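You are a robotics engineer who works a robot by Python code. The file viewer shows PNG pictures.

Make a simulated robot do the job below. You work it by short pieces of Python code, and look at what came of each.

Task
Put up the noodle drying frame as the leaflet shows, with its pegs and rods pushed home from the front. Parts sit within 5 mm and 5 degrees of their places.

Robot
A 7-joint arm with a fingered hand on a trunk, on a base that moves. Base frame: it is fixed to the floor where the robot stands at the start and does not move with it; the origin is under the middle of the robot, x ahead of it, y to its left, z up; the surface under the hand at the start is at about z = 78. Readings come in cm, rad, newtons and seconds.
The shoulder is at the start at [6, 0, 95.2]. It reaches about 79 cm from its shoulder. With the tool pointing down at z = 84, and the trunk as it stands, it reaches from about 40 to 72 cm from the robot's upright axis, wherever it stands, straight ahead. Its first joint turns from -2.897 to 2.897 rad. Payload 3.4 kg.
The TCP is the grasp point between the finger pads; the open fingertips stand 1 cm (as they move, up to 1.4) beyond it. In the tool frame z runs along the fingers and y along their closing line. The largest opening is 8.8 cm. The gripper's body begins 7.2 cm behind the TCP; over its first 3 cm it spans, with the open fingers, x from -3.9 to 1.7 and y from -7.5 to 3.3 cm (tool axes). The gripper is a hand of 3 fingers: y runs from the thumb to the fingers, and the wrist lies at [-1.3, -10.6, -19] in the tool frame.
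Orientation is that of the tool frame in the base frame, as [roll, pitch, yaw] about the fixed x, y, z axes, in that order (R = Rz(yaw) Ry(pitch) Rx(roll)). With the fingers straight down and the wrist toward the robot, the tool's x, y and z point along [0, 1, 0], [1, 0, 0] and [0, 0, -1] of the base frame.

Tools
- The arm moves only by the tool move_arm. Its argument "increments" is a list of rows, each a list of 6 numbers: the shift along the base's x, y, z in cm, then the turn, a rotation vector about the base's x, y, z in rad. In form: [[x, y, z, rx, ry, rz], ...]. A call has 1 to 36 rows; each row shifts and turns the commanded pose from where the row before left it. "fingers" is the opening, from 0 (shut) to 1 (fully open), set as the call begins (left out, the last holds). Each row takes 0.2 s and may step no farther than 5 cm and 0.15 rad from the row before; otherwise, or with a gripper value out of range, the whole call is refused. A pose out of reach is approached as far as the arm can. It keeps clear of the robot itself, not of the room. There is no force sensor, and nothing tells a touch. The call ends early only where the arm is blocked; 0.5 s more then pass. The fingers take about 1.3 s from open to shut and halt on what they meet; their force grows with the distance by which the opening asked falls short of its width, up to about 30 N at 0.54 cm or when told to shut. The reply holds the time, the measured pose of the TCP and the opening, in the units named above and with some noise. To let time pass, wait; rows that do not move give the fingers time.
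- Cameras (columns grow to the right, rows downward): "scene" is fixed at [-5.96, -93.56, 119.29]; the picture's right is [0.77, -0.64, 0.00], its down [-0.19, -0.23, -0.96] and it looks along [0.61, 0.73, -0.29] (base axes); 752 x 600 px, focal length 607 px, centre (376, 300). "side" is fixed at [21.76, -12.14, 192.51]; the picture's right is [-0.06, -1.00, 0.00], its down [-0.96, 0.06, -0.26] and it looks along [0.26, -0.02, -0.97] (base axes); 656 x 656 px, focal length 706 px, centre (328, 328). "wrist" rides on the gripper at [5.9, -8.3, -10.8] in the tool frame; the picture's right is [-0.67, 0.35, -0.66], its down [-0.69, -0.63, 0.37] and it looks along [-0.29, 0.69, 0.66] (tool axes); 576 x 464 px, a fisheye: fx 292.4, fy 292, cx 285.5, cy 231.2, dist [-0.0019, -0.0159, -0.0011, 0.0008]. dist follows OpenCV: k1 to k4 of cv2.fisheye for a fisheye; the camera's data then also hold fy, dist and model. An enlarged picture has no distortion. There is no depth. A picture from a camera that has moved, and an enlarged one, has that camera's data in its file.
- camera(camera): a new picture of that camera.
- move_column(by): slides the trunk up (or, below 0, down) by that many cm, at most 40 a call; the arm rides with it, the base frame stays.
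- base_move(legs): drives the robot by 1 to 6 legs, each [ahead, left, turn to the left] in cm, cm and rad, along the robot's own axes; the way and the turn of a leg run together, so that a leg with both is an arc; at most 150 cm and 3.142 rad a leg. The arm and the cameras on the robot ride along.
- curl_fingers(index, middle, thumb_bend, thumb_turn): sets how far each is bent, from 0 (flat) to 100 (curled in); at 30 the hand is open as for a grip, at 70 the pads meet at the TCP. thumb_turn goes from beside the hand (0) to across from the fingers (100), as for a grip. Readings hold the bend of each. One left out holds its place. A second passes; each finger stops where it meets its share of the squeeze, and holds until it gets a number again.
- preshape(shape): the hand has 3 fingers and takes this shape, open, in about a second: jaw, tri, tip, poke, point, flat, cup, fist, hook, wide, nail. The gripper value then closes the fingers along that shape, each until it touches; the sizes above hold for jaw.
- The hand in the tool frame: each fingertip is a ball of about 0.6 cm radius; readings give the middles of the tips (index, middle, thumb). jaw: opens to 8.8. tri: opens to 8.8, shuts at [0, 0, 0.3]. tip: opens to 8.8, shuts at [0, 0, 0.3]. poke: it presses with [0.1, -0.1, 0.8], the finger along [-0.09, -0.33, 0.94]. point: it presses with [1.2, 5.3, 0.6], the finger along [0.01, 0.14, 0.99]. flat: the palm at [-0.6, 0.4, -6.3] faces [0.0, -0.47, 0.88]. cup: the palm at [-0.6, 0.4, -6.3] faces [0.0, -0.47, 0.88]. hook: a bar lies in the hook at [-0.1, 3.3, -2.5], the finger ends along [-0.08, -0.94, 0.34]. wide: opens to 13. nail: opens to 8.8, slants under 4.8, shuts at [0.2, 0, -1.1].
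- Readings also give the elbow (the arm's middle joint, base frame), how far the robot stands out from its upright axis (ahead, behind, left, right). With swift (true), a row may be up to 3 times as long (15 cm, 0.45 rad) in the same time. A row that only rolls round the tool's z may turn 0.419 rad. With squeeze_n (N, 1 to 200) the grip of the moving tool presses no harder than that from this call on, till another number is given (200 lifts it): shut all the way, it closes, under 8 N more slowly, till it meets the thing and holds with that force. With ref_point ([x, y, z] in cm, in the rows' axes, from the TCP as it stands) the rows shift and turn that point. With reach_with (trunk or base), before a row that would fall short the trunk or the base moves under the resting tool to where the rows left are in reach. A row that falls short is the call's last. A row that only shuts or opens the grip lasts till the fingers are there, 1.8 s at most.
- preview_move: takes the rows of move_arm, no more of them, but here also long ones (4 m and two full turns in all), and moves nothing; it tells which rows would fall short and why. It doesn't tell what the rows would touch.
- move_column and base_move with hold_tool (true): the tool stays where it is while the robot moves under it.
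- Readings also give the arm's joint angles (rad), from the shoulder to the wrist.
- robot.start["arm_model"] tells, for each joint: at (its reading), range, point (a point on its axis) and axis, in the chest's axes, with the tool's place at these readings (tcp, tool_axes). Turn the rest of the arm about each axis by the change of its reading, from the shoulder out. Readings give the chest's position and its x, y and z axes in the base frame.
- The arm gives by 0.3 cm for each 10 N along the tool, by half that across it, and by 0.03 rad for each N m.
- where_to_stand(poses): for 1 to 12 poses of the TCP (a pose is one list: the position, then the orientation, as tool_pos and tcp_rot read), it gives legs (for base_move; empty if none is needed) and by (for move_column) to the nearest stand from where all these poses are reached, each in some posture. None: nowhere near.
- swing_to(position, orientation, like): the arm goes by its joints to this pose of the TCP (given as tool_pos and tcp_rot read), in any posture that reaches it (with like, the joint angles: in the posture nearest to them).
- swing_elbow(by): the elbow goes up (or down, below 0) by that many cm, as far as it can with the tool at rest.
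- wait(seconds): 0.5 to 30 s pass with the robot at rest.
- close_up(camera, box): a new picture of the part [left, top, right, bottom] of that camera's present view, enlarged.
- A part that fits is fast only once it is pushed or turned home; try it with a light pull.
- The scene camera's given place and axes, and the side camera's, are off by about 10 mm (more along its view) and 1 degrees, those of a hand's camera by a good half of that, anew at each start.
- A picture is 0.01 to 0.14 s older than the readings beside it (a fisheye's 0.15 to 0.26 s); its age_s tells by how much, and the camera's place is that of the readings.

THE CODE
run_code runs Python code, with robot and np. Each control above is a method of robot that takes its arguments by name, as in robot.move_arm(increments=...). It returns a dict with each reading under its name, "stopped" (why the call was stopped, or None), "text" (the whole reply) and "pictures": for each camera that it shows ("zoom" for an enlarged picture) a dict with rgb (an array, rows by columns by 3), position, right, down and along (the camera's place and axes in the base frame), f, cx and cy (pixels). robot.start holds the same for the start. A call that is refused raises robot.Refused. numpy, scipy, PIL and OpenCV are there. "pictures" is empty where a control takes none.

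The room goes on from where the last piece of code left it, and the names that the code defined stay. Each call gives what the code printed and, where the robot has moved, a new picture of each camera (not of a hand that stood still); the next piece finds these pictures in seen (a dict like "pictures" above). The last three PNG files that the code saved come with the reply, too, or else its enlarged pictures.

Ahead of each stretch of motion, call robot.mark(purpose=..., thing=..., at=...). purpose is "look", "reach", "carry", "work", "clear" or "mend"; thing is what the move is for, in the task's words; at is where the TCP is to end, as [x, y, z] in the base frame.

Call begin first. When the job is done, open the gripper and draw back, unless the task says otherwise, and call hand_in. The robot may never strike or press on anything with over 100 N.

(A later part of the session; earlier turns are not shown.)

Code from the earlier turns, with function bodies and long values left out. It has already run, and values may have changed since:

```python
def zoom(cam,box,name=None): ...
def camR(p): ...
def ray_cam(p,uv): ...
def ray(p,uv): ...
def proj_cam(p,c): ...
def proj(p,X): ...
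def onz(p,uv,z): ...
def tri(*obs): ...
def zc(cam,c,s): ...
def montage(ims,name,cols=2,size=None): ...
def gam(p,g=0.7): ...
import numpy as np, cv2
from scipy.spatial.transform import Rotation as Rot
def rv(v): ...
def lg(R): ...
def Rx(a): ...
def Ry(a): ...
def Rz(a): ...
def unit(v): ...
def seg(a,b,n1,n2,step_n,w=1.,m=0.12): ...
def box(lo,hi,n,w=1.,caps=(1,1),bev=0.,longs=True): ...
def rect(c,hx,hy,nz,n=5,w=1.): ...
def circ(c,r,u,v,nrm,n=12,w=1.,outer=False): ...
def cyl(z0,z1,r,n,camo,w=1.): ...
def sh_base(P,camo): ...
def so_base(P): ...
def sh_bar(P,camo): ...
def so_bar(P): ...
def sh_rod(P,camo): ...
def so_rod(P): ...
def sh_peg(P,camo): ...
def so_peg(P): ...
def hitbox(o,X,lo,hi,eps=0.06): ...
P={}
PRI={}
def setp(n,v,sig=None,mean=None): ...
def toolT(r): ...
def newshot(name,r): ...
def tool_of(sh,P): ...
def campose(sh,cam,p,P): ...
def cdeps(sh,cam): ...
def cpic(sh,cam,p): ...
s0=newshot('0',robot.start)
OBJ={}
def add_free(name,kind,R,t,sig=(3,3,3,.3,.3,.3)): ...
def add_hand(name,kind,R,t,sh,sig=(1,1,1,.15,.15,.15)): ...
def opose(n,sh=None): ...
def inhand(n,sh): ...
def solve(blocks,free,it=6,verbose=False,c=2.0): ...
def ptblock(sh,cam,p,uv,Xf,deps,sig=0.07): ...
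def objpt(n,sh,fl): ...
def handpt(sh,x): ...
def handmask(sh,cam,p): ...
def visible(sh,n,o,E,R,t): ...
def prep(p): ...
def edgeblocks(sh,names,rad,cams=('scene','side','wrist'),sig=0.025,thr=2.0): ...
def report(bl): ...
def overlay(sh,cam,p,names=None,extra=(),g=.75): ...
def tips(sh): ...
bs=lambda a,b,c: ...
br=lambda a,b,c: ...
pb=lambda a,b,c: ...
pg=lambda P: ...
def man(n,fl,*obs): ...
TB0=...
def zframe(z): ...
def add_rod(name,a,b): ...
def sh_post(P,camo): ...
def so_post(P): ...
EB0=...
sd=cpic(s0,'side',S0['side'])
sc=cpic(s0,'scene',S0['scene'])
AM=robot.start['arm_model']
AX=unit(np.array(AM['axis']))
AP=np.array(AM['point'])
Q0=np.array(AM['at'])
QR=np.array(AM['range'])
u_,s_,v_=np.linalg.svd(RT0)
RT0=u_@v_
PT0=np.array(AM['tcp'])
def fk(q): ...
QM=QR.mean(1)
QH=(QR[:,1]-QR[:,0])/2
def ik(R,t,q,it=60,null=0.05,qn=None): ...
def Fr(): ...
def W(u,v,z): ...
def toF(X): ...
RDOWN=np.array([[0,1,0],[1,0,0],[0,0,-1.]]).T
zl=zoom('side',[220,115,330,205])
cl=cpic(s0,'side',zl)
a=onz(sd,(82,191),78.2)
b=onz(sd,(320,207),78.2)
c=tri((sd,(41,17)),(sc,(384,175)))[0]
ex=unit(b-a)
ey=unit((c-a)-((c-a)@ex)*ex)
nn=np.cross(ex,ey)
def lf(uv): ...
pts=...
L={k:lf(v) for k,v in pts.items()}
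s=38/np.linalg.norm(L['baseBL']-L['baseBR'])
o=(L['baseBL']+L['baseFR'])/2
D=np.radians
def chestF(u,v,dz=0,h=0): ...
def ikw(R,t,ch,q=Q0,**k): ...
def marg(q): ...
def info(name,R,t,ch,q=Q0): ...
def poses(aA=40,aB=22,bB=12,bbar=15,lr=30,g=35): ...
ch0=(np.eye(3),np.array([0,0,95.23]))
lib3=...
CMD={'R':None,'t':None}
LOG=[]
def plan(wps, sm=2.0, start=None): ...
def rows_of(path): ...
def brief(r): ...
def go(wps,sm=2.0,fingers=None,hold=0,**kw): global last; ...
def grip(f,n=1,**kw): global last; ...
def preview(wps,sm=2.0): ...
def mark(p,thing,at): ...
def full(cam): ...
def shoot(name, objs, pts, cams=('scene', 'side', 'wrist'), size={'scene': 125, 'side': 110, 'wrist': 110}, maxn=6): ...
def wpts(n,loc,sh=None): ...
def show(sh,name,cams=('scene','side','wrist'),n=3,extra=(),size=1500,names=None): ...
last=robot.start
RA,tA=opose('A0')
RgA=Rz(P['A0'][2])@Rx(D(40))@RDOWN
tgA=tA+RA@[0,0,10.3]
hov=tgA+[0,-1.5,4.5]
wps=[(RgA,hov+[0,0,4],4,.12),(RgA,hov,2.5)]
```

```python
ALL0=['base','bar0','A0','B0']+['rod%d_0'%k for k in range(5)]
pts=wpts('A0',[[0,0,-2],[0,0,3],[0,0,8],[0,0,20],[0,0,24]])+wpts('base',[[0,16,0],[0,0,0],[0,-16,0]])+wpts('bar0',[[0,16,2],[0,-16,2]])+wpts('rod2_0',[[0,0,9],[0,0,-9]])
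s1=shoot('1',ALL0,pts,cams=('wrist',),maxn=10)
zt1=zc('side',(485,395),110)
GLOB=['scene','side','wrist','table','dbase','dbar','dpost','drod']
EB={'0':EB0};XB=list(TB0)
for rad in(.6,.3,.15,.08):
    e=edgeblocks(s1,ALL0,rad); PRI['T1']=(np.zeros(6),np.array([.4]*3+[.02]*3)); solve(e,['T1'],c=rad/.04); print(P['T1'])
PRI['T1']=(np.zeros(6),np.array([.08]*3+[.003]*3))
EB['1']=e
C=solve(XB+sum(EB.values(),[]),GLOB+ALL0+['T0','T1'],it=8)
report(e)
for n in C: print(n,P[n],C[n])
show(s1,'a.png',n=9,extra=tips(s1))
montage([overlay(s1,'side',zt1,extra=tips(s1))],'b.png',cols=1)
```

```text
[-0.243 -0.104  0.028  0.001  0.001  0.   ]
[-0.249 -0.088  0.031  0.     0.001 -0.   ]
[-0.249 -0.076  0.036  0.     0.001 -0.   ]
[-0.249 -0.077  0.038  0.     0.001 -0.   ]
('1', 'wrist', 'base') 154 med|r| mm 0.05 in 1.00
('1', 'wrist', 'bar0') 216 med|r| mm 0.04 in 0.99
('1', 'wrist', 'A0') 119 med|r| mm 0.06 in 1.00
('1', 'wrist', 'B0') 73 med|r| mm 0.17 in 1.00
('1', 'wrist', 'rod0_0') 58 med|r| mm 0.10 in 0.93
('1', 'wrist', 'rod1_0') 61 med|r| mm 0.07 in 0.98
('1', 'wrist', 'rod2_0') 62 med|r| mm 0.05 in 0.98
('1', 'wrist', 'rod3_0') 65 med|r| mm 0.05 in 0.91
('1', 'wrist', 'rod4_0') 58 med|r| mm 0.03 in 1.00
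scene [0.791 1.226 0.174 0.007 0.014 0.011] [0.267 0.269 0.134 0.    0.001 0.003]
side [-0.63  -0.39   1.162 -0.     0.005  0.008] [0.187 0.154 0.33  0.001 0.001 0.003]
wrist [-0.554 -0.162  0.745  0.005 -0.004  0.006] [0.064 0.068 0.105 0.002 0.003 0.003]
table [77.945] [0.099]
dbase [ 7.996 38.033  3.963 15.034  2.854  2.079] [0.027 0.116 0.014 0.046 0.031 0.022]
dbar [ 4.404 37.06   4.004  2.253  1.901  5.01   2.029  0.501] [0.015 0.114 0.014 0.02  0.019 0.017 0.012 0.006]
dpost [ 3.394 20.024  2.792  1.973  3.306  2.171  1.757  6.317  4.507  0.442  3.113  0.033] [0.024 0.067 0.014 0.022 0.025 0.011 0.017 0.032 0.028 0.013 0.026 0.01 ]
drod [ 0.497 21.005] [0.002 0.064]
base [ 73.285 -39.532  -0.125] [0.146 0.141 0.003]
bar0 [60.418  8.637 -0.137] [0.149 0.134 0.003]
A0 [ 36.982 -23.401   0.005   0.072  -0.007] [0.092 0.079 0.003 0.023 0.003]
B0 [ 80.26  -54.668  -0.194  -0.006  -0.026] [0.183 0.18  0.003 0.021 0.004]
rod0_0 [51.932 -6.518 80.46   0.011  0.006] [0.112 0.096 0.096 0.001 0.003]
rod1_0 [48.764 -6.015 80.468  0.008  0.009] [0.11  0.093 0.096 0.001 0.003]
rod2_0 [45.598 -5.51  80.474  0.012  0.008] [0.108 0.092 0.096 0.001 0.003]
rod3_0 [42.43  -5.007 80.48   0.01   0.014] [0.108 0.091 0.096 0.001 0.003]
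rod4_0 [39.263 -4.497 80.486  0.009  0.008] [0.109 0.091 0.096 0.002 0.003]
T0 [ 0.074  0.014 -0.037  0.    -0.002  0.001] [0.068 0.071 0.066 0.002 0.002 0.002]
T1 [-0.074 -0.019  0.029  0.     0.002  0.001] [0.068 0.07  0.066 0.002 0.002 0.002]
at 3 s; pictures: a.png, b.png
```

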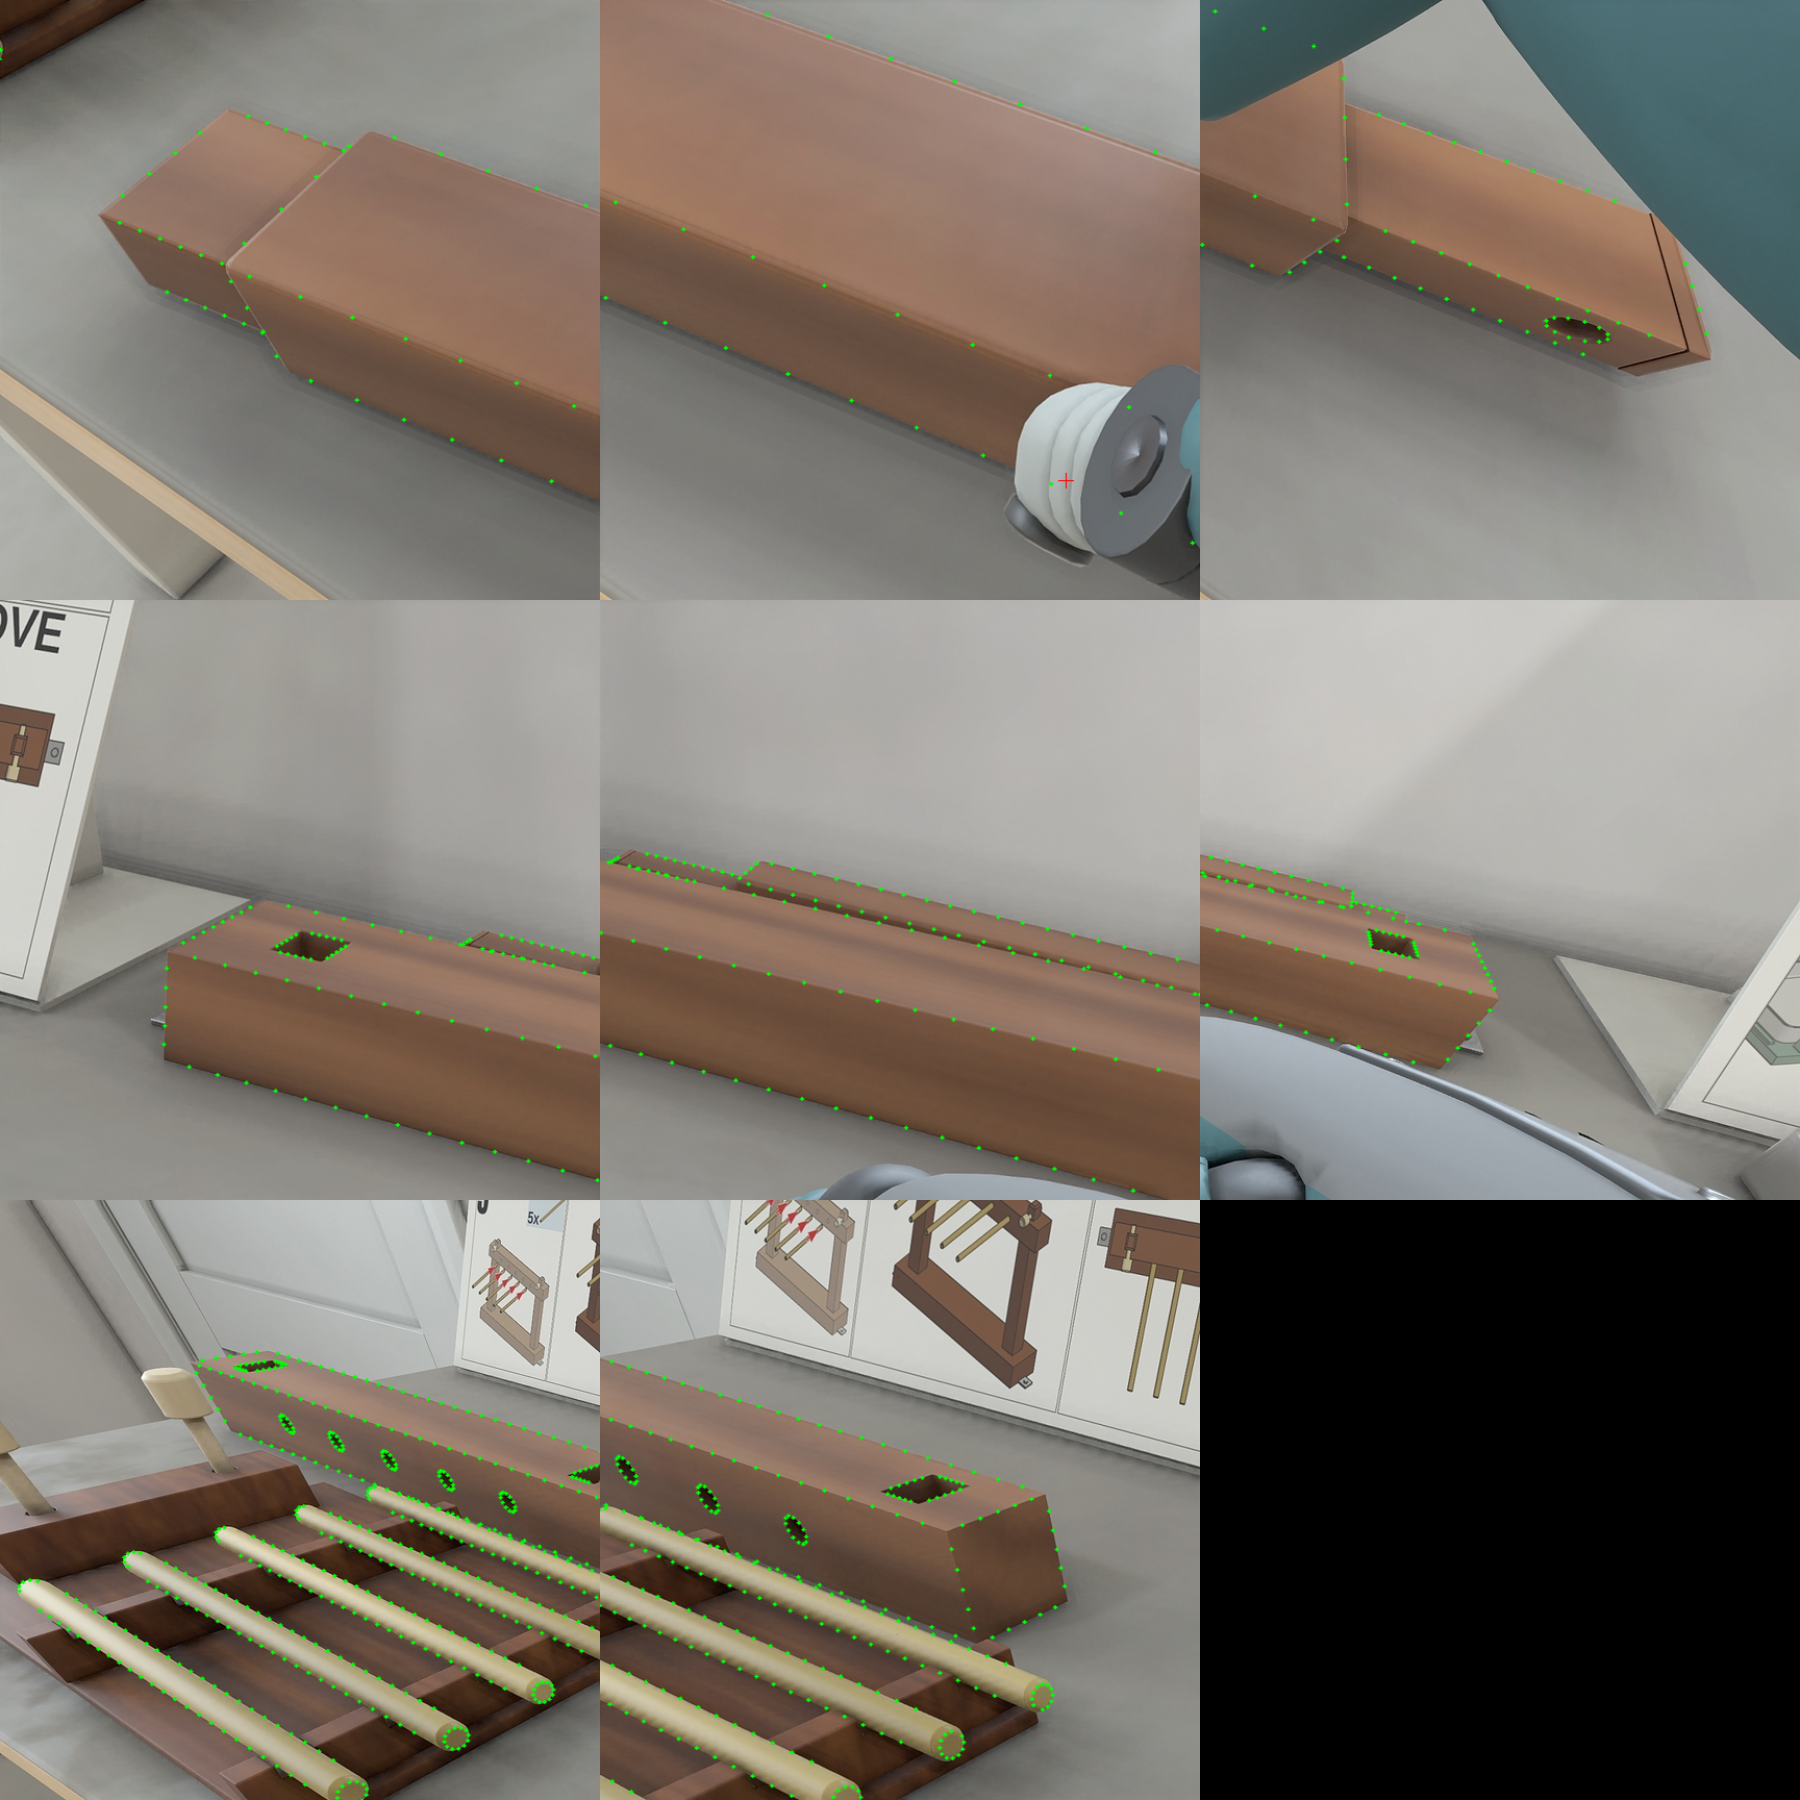

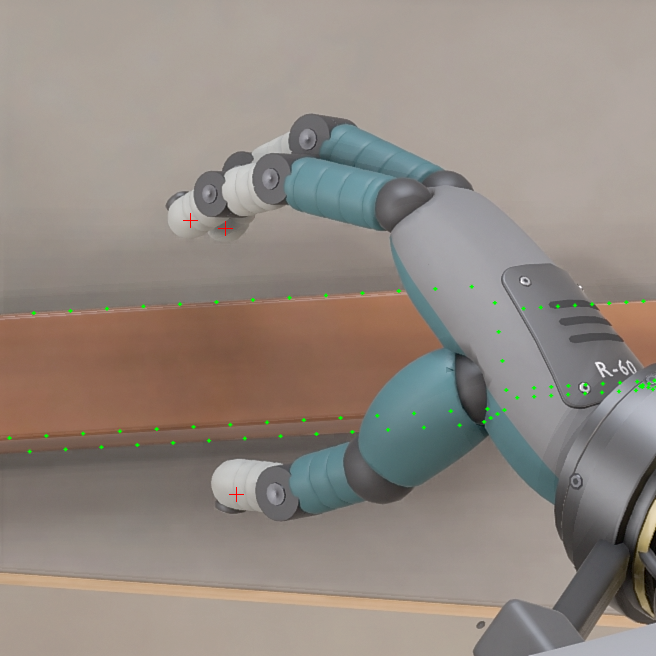

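```python
RA,tA=opose('A0')
RgA=Rz(P['A0'][2])@Rx(D(40))@RDOWN; tgA=tA+RA@[0,0,10.3]; tgA[2]=79.9
go([(RgA,tgA,1.5)])
grip(0)
pts=wpts('A0',[[0,0,-2],[0,0,3],[0,0,10],[0,0,20],[0,0,24]])
add_free('A1','post',*opose('A0'))
s2=shoot('2',['base','bar0','A1'],pts+wpts('base',[[0,16,0],[0,-16,0]])+wpts('bar0',[[0,-16,2]]),maxn=7,cams=('wrist',))
def fit(sh,mov,stat=(),rads=(.5,.25,.12,.07),cams=('scene','side','wrist'),quiet=False):
    n='T'+sh['name'];pri=PRI[n]
    if stat and sh['tiles']['wrist']:
        PRI[n]=(np.zeros(6),np.array([.3]*3+[.01]*3))
        for rad in (.4,.2,.08):
            es=edgeblocks(sh,stat,rad,cams=('wrist',));solve(es,[n],c=rad/.04)
    else: es=[]
    for rad in rads:
        e=edgeblocks(sh,mov,rad,cams=cams);C=solve(e+es,list(mov)+([n] if es else []),c=rad/.04)
    PRI[n]=pri
    if not quiet:
        report(e+es);print('T',P[n])
        for m in mov: R,t=opose(m,sh);print(m,'posF',toF(t).round(3),'sd',C[m])
    sh['e']=e;sh['es']=es
    return e+es
fit(s2,['A1'],['base','bar0']);print(P['A1']-np.r_[tA,0,0,0])
show(s2,'a.png',n=6,extra=tips(s2))
```

```text
t 4.7 stopped None | tcpF [-36.74   1.14  79.87] err [-0.06 -0.12 -0.03] [-0.002 -0.    -0.   ] grip 5.75 | q [0.867, 1.016, -0.494, 1.183, 1.229, 1.62, -1.349] chest [0.01, -0.09, 95.16]
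t 6.6 stopped None | tcpF [-36.76   1.13  79.85] err [-0.08 -0.12 -0.05] [-0.002  0.001 -0.001] grip 2.75 | q [0.867, 1.016, -0.496, 1.185, 1.229, 1.62, -1.349] chest [0.0, -0.09, 95.16]
tips [[0.44, 1.73, 0.37], [-0.89, 1.84, 0.3], [-0.08, -2.3, 0.13]] bend [60.0, 60.0, 55.0, 100.0]
('2', 'wrist', 'A1') 64 med|r| mm 0.06 in 0.98
('2', 'wrist', 'base') 134 med|r| mm 0.06 in 1.00
('2', 'wrist', 'bar0') 119 med|r| mm 0.04 in 0.95
T [ 0.16   0.051 -0.075 -0.     0.     0.002]
A1 posF [-38.196  11.481  79.549] sd [0.029 0.057 0.047 0.006 0.006 0.003]
[-0.163  0.025 -0.024 -0.002 -0.002 -0.001]
at 7 s; pictures: scene, wrist, side, a.png
```

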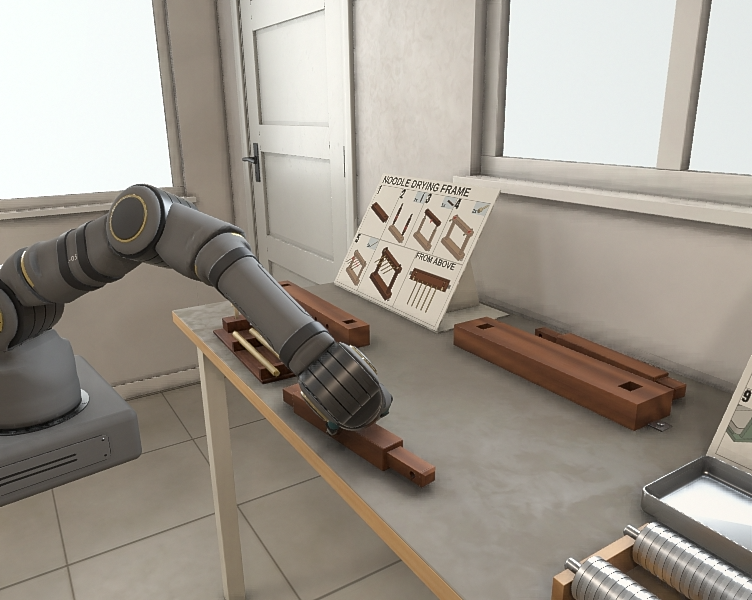

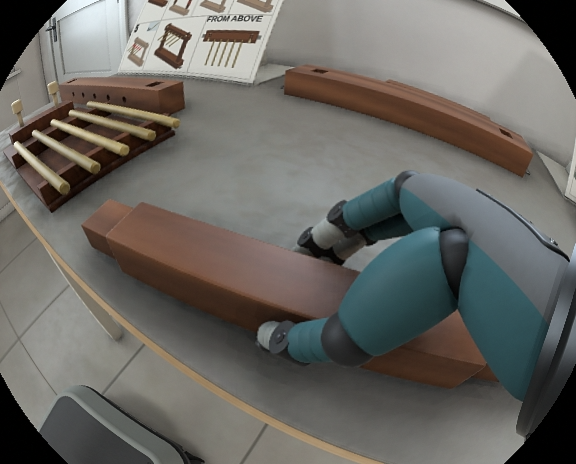

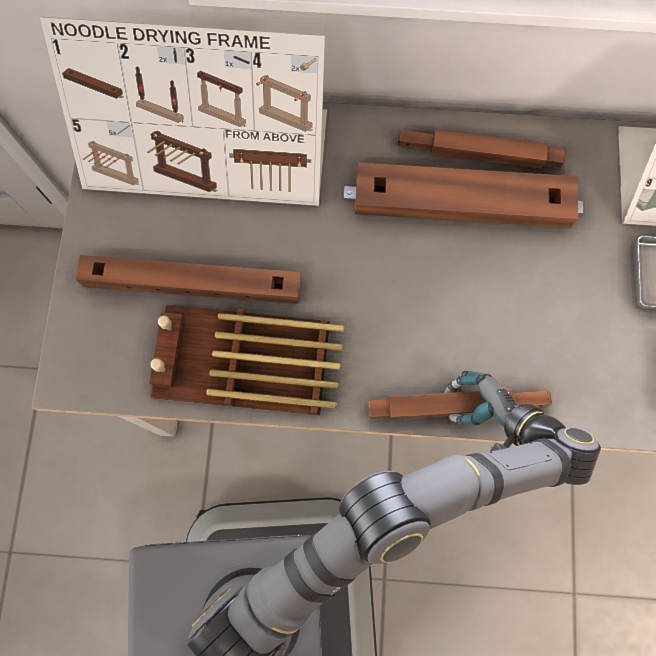

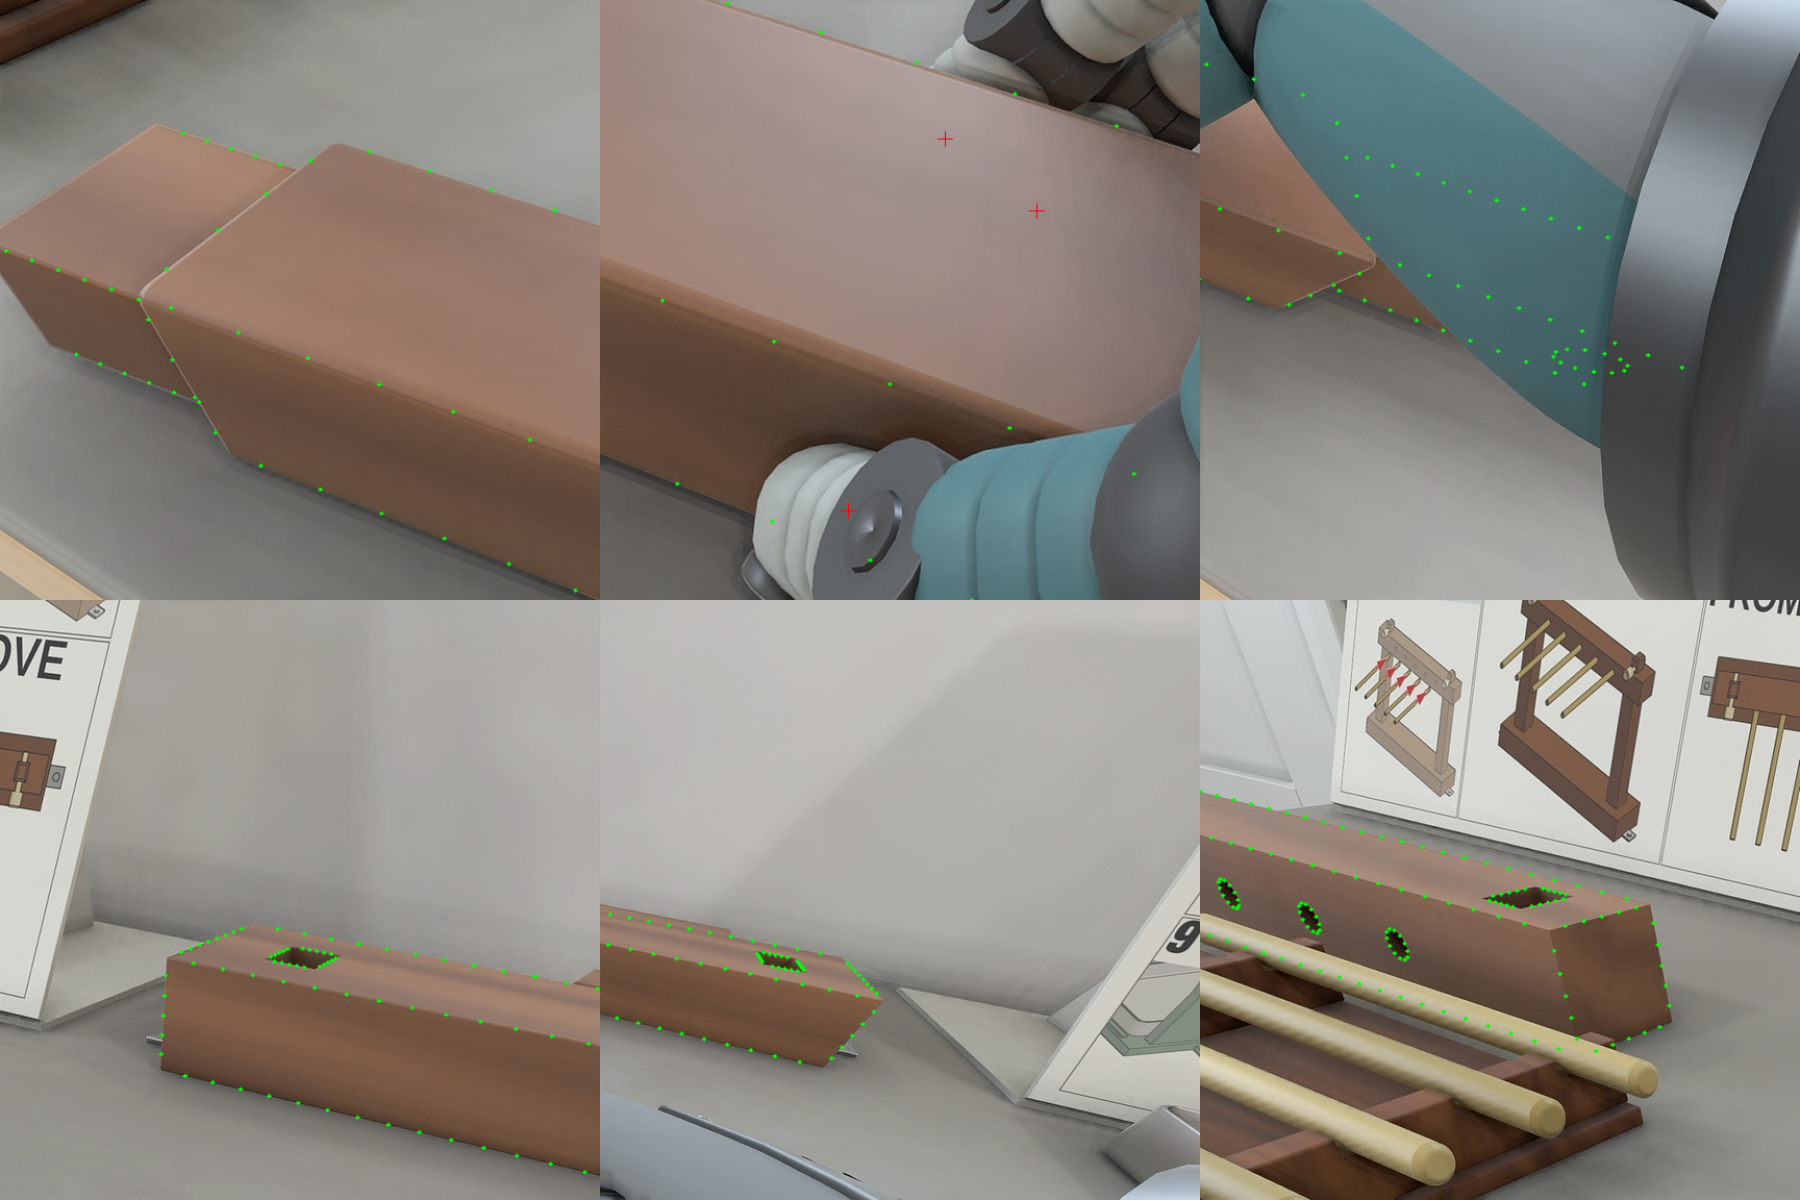

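```python
for s in(s0,s1,s2):
    p=s['tiles']['wrist'][0];R,t=s['T'];print(R.T@(p['position']-t),lg(R.T@camR(p)))
add_hand('Ah','post',*opose('A1'),s2)
Rl,tl=inhand('Ah',s2);print(Rl,tl)
def tool_for(Ro,to,Rl,tl): R=Ro@Rl.T;return R,np.array(to)-R@tl
RF,tF=Fr()
stand=W(-63,12,0);hd=P['base'][2]
# object goal after the drive, expressed for the present stand
Rg,tg=tool_for(RF,W(-1.5,-14,89.5),Rl,tl)
Rpre=Rz(-hd)@Rg;tpre=Rz(-hd)@(tg-stand)
print(tpre)
R0,t0=CMD['R'],CMD['t']
def mix(Ra,Rb,a): return rv(a*lg(Rb@Ra.T))@Ra
wps=[(R0,t0+[0,0,3],1.5),(mix(R0,Rpre,.35),t0+[5,1,14],3.5,.11),(Rpre,tpre,3.5,.11)]
preview(wps)
path=plan(wps);q=np.array(last['joint angles'])
for R,t in path: 
    tip=t+R@(tl+Rl@[0,0,-3.3]);print(t.round(1),tip.round(1))
```

```text
[  5.971  -8.469 -10.839] [-0.729  0.818  2.283]
[  5.768  -8.256 -10.679] [-0.724  0.819  2.284]
[  5.902  -8.355 -10.862] [-0.726  0.818  2.284]
[[-0.004  0.643 -0.766]
 [ 1.     0.003 -0.003]
 [ 0.001 -0.766 -0.643]] [ 7.832 -0.222  6.838]
[ 61.747 -25.794  99.894]
19 rows
every row is in reach
fingertips at the last pose, as now bent (base frame): [[63.5, -25.9, 99.2], [63.6, -26.7, 100.4], [59.5, -26.1, 99.8]]
[ 37.  -33.7  79.9] [ 36.8 -20.   79.7]
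[ 37.  -33.7  80.3] [ 36.8 -20.   80.1]
[ 37.  -33.7  81.3] [ 36.8 -20.   81.1]
[ 37.3 -33.7  82.9] [ 37.  -20.   82.4]
[ 37.9 -33.5  84.8] [ 37.6 -19.9  83.3]
[ 38.9 -33.3  86.9] [ 38.6 -20.   84. ]
[ 39.8 -33.1  89. ] [ 39.5 -20.1  84.7]
[ 40.8 -33.   91.1] [ 40.5 -20.5  85.5]
[ 41.9 -32.7  93. ] [ 41.6 -20.9  86.1]
[ 43.5 -32.2  94.3] [ 43.2 -21.2  86.1]
[ 45.5 -31.5  94.9] [ 45.2 -21.4  85.7]
[ 47.5 -30.8  95.6] [ 47.2 -21.7  85.3]
[ 49.5 -30.1  96.2] [ 49.3 -22.1  85. ]
[ 51.6 -29.4  96.8] [ 51.3 -22.7  84.9]
[ 53.6 -28.6  97.4] [ 53.3 -23.2  84.8]
[ 55.6 -27.9  98. ] [ 55.4 -23.9  85. ]
[ 57.7 -27.2  98.7] [ 57.4 -24.6  85.2]
[ 59.7 -26.5  99.3] [ 59.5 -25.3  85.6]
[ 61.2 -26.   99.7] [ 60.9 -25.8  86. ]
[ 61.7 -25.8  99.9] [ 61.5 -26.   86.2]
at 7 s; pictures: scene, wrist, side
```

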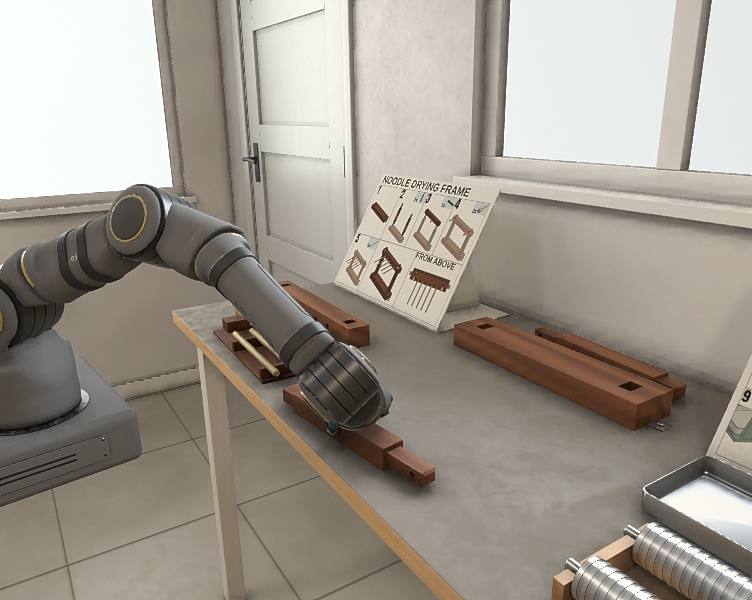

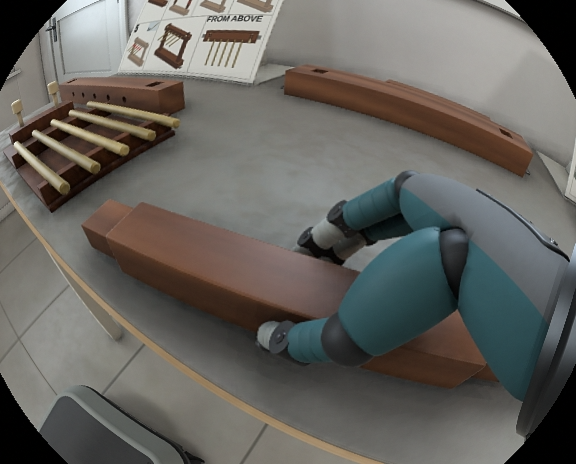

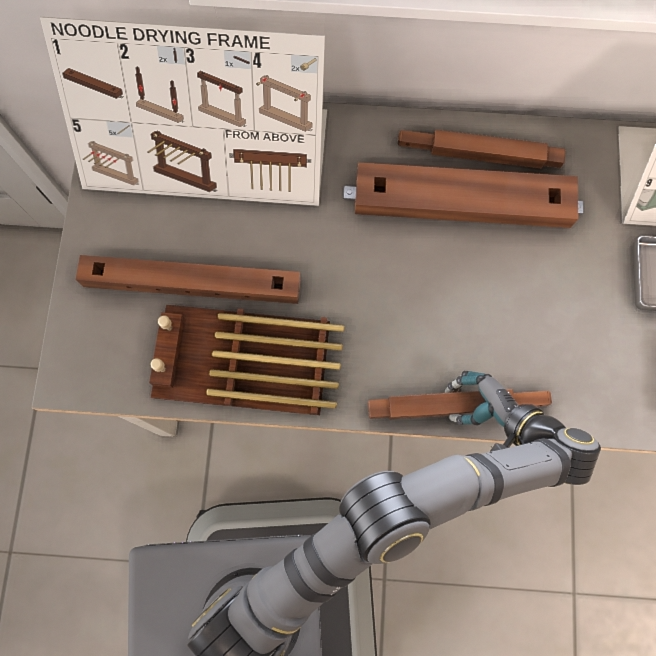

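```python
MT=np.array([5.89,-8.34,-10.8]);MR=rv([-.726,.818,2.284])
def retool(sh,p):
    R=camR(p)@MR.T;sh['Tread']=sh['T'];sh['T']=(R,p['position']-R@MT)
for s in(s0,s1,s2): retool(s,s['tiles']['wrist'][0])
_shoot=shoot
def shoot(name,objs,pts,cams=('scene','side','wrist'),size={'scene':125,'side':110,'wrist':110},maxn=6):
    sh=newshot(name,last);sh['objs']={n:() for n in objs};sh['full']={'wrist':full('wrist')};retool(sh,sh['full']['wrist']);sh['cmd']=(CMD['R'].copy(),CMD['t'].copy())
    if callable(pts): pts=pts(sh)
    for cam in cams:
        p=sh['full'][cam]=sh['full'].get(cam) or full(cam);uv=proj(cpic(sh,cam,p),np.array(pts));H,Wd=p['rgb'].shape[:2];s=size[cam]
        ok=(uv[:,0]>5)&(uv[:,0]<Wd-5)&(uv[:,1]>5)&(uv[:,1]<H-5)
        if cam=='wrist': ok&=np.hypot(uv[:,0]-285,uv[:,1]-231)<290
        uv=uv[ok];hs=np.array([s,s*(.8 if cam=='scene' else 1)])*.33
        while len(uv) and len(sh['tiles'][cam])<maxn:
            g=[0]
            for j in np.argsort(np.linalg.norm(uv-uv[0],axis=1))[1:]:
                if np.all(np.ptp(uv[g+[j]],axis=0)<2*hs): g.append(j)
            sh['tiles'][cam].append(zc(cam,(uv[g].min(0)+uv[g].max(0))/2,s));uv=np.delete(uv,g,0)
    return sh
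add_hand('Ah','post',*opose('A1'),s2)
mark('carry','near post',W(0,-15,92.2))
go(wps)
print(last['text'])
PP=[[0,0,-2],[0,0,3],[0,0,10],[0,0,18],[0,0,24]]
s3=shoot('3',['base','bar0','Ah'],lambda sh:wpts('Ah',PP,sh)+wpts('base',[[0,16,0],[0,0,0],[0,-16,0]]),maxn=5)
print(P['Ah']);fit(s3,['Ah'],['base'],rads=(.8,.4,.2,.1,.07));print(P['Ah'])
show(s3,'a.png',n=3,extra=tips(s3))
```

```text
t 11.6 stopped None | tcpF [-13.07  12.21  99.82] err [ 0.09  0.   -0.07] [-0.001 -0.002  0.001] grip 2.06 | q [-0.387, 0.75, -1.082, 1.271, 0.33, 0.476, -0.735] chest [0.01, 0.05, 95.13]
time_s: 11.6
tool_pos: [61.84, -25.79, 99.82]
tcp_rot: [-3.14, 0.874, 1.577]
grip_width: 2.06
shape: jaw
bend: [60.0, 59.0, 60.0, 100.0]
fingertips: [[0.36, 1.74, 0.4], [-0.79, 1.81, 0.4], [-0.37, -2.34, 0.14]]
joint angles: [-0.387, 0.75, -1.082, 1.271, 0.33, 0.476, -0.735]
elbow: [24.76, 4.31, 113.44]
joints allow a turn about the tool's z of: [1.745, -0.698]
trunk travel left (down, up): [-42.5, 16.5]
robot x, y, heading: [-0.08, 0.26, 0.003]
stands out: [66.7, 24.5, 24.0, 27.6]
chest position: [0.01, 0.05, 95.13]
chest axes: [[1.0, 0.0, -0.0001], [0.0, 1.0, -0.0004], [0.0001, 0.0004, 1.0]]
[ 7.818 -0.21   6.901  0.     0.     0.   ]
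('3', 'scene', 'Ah') 104 med|r| mm 0.20 in 0.88
('3', 'side', 'Ah') 124 med|r| mm 0.10 in 0.99
('3', 'wrist', 'Ah') 51 med|r| mm 0.14 in 0.90
('3', 'wrist', 'base') 81 med|r| mm 0.04 in 1.00
T [ 0.221 -0.015 -0.054  0.002 -0.002  0.004]
Ah posF [-13.837  11.899  89.601] sd [0.019 0.012 0.028 0.004 0.001 0.003]
[ 7.737 -0.91   6.734  0.006  0.016 -0.089]
at 12 s; pictures: scene, wrist, side, a.png
```

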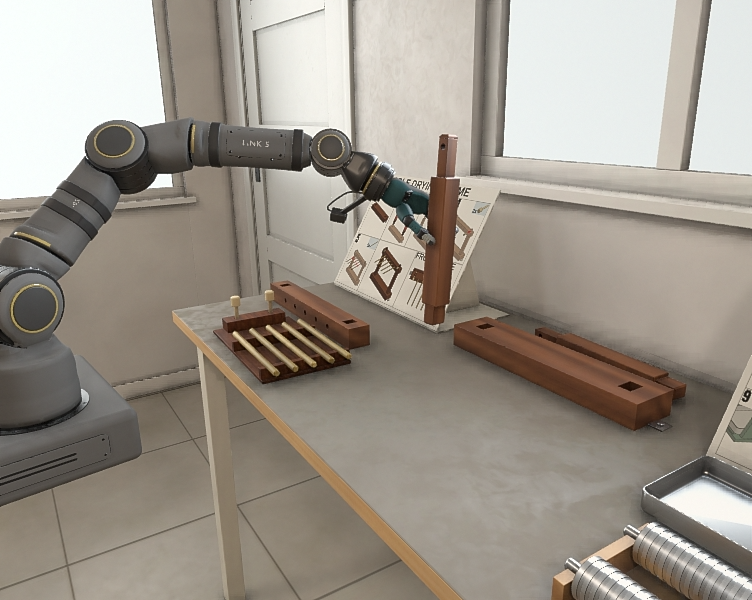

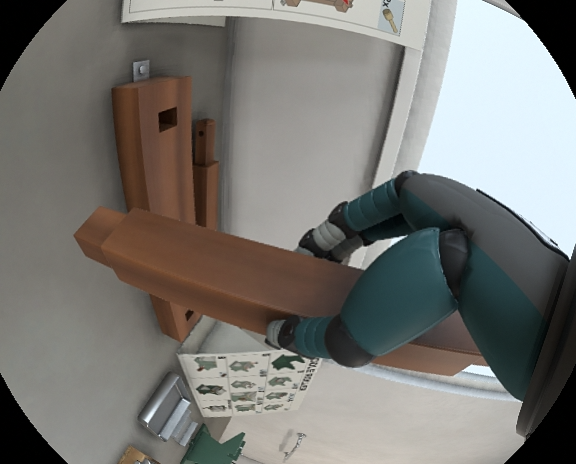

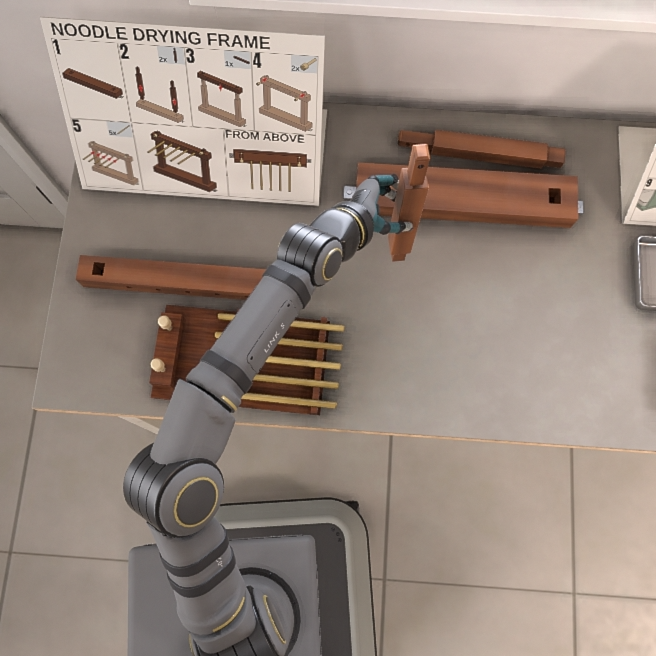

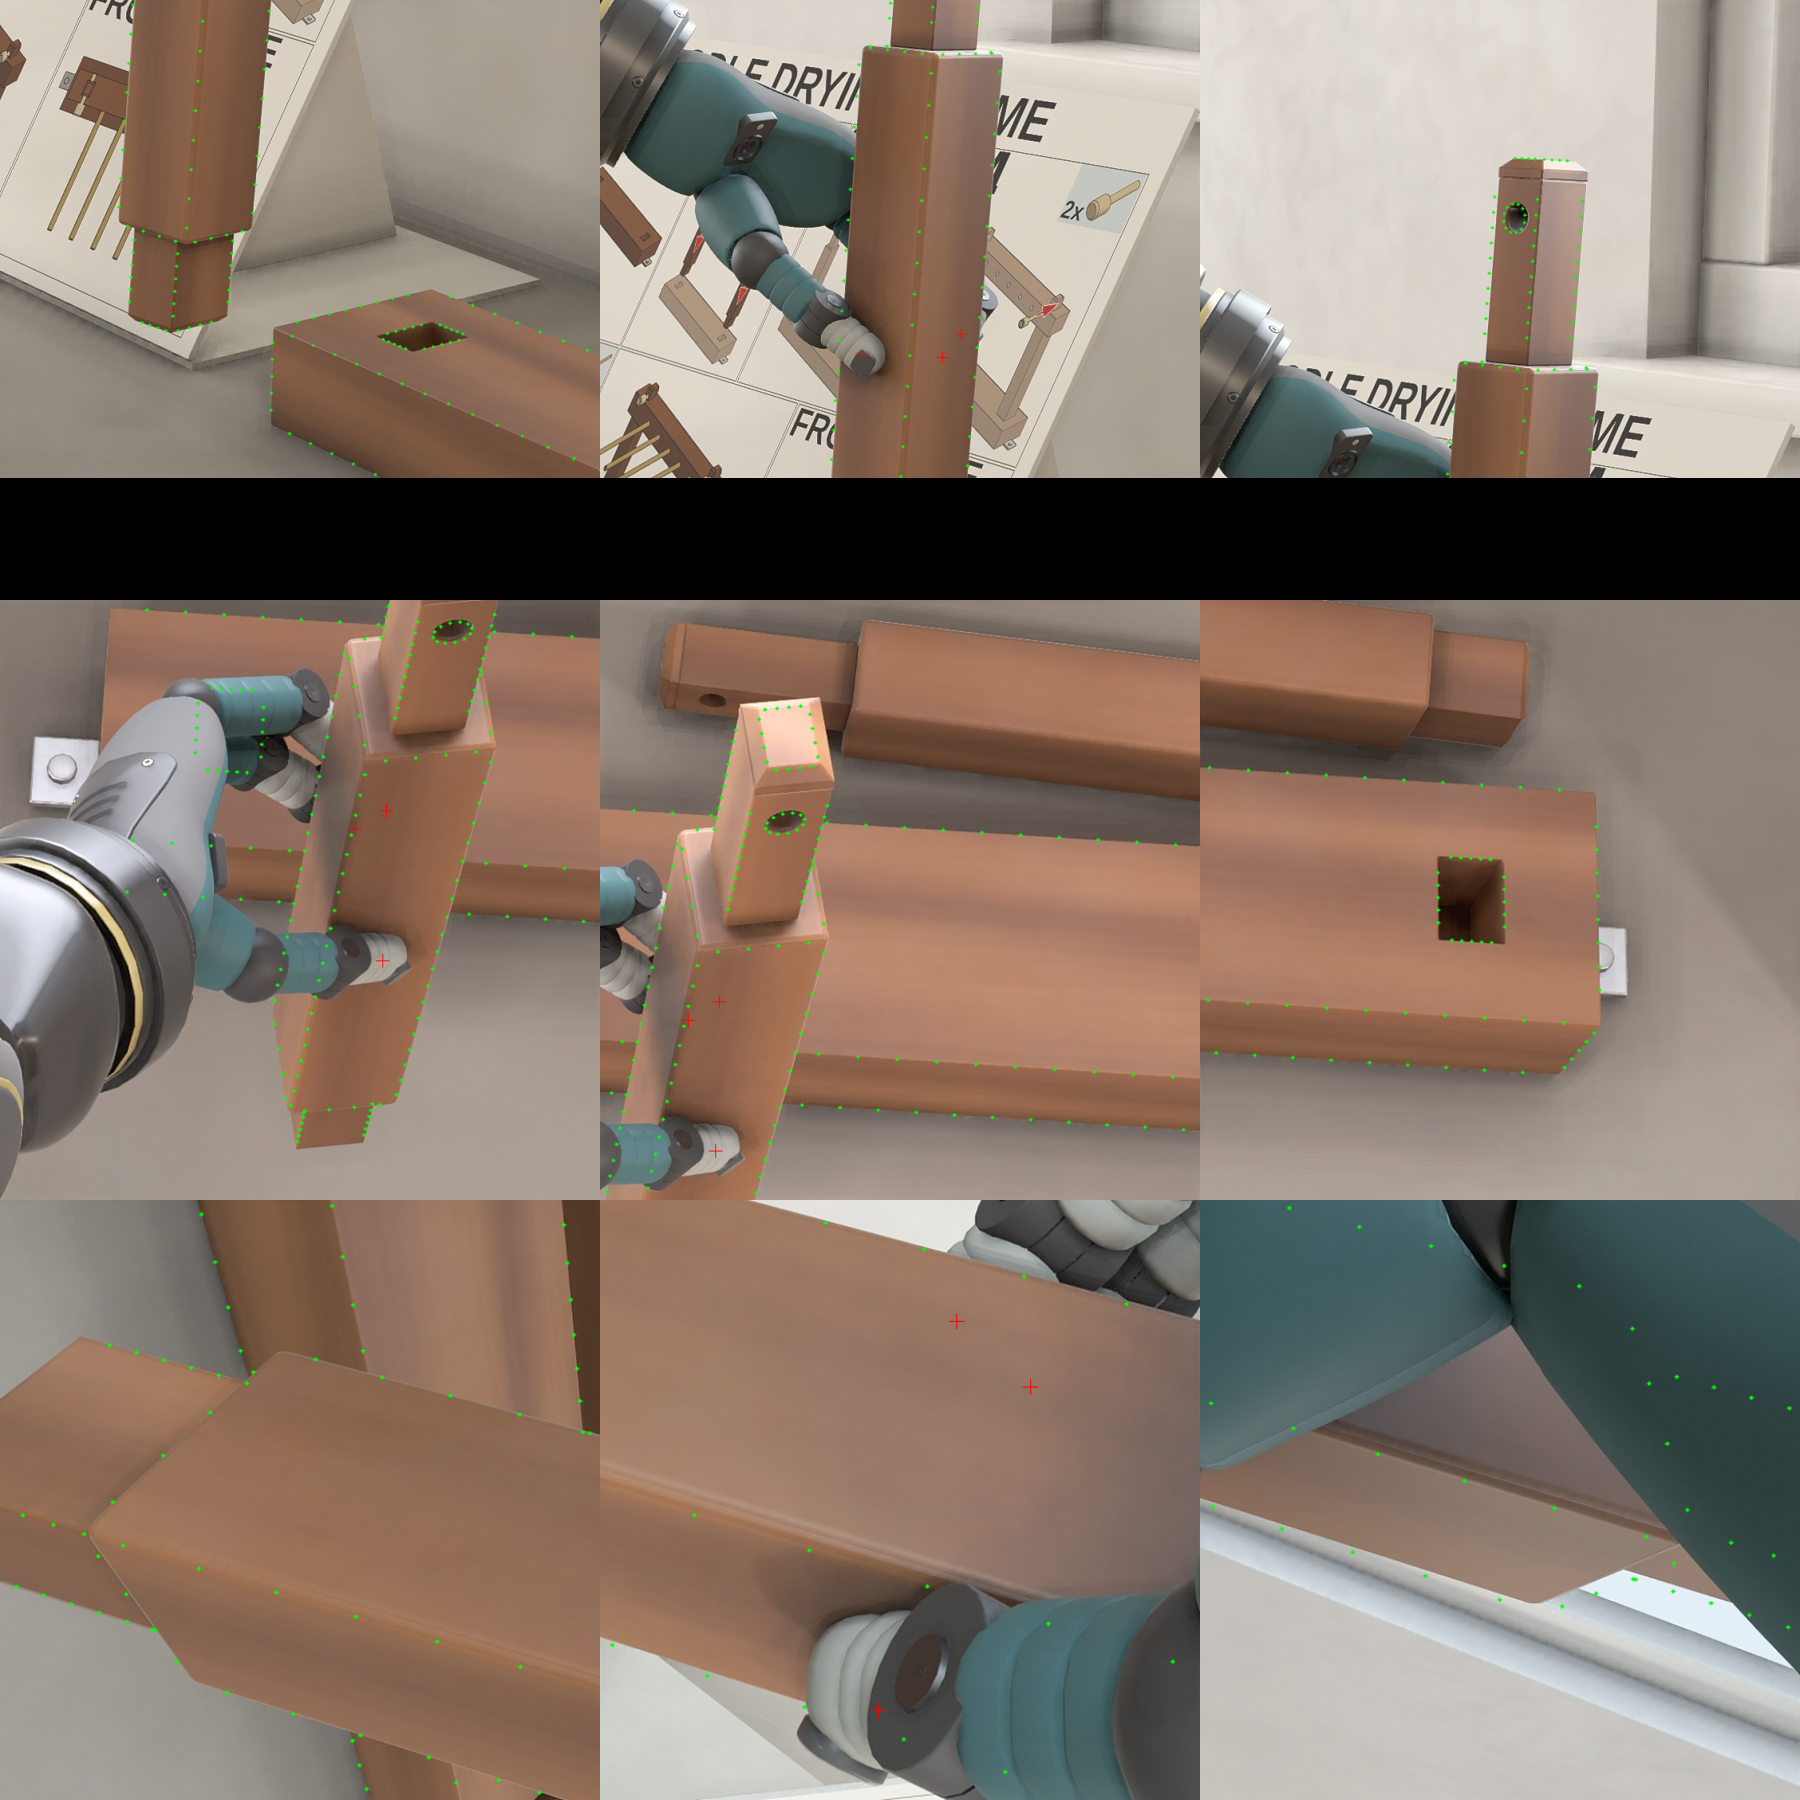

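```python
EB['2']=s2['e']+s2['es'];EB['3']=s3['e']+s3['es']
EXTRA=['A1','Ah','T0','T1','T2','T3']
def glob(it=6):
    C=solve(XB+sum(EB.values(),[]),GLOB+ALL0+EXTRA,it=it);return C
for rad in(.2,.1,.07):
    EB['3']=edgeblocks(s3,['Ah'],rad)+s3['es'];C=solve(XB+sum(EB.values(),[]),GLOB+ALL0+EXTRA,it=4,c=rad/.04)
report(EB['3'])
for n in GLOB+EXTRA+['base']: print(n,P[n],C[n])
r=robot.camera(camera='scene');print(r['text'])
s3b=shoot('3b',['base','Ah'],lambda sh:wpts('Ah',PP,sh),maxn=4)
P['T3b']=P['T3'].copy();print(s3b['T'][1]-s3['T'][1])
e=edgeblocks(s3b,['Ah'],.2);report(e)
show(s3b,'a.png',n=3,extra=tips(s3))
```

```text
('3', 'scene', 'Ah') 126 med|r| mm 0.09 in 1.00
('3', 'side', 'Ah') 140 med|r| mm 0.12 in 1.00
('3', 'wrist', 'Ah') 65 med|r| mm 0.09 in 0.98
('3', 'wrist', 'base') 81 med|r| mm 0.06 in 1.00
scene [0.616 1.484 0.123 0.007 0.014 0.009] [0.179 0.194 0.098 0.    0.001 0.002]
side [-0.607 -0.365  0.997 -0.     0.006  0.006] [0.144 0.108 0.234 0.001 0.001 0.002]
wrist [-0.608 -0.123  0.721  0.005 -0.004  0.007] [0.053 0.056 0.08  0.002 0.002 0.002]
table [78.003] [0.066]
dbase [ 7.976 37.939  3.961 14.994  2.849  2.079] [0.021 0.084 0.01  0.034 0.025 0.017]
dbar [ 4.394 36.969  3.996  2.247  1.896  4.998  2.024  0.5  ] [0.012 0.083 0.011 0.019 0.019 0.013 0.01  0.005]
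dpost [ 3.383 19.972  2.792  1.978  3.302  2.162  1.757  6.298  4.5    0.44   3.115  0.032] [0.022 0.051 0.012 0.017 0.021 0.009 0.012 0.026 0.024 0.01  0.023 0.01 ]
drod [ 0.496 20.959] [0.002 0.047]
A1 [ 36.683 -23.355  79.587  -0.004  -0.003  -0.004] [0.087 0.08  0.081 0.006 0.007 0.004]
Ah [ 7.751 -0.95   6.762  0.003  0.018 -0.095] [0.051 0.073 0.061 0.004 0.002 0.004]
T0 [ 0.032 -0.034 -0.034  0.    -0.001 -0.   ] [0.053 0.057 0.05  0.002 0.002 0.002]
T1 [-0.163 -0.005  0.059  0.     0.002 -0.   ] [0.046 0.052 0.049 0.002 0.002 0.002]
T2 [ 0.07   0.06  -0.033 -0.     0.     0.002] [0.046 0.053 0.053 0.002 0.002 0.002]
T3 [ 0.064 -0.028  0.001  0.001 -0.     0.001] [0.057 0.064 0.061 0.002 0.002 0.002]
base [ 73.02  -39.555  -0.127] [0.104 0.085 0.002]
taken
[0. 0. 0.]
('3b', 'scene', 'Ah') 149 med|r| mm 0.12 in 0.79
('3b', 'side', 'Ah') 146 med|r| mm 0.13 in 0.83
('3b', 'wrist', 'Ah') 70 med|r| mm 0.11 in 0.93
at 12 s; pictures: a.png
```

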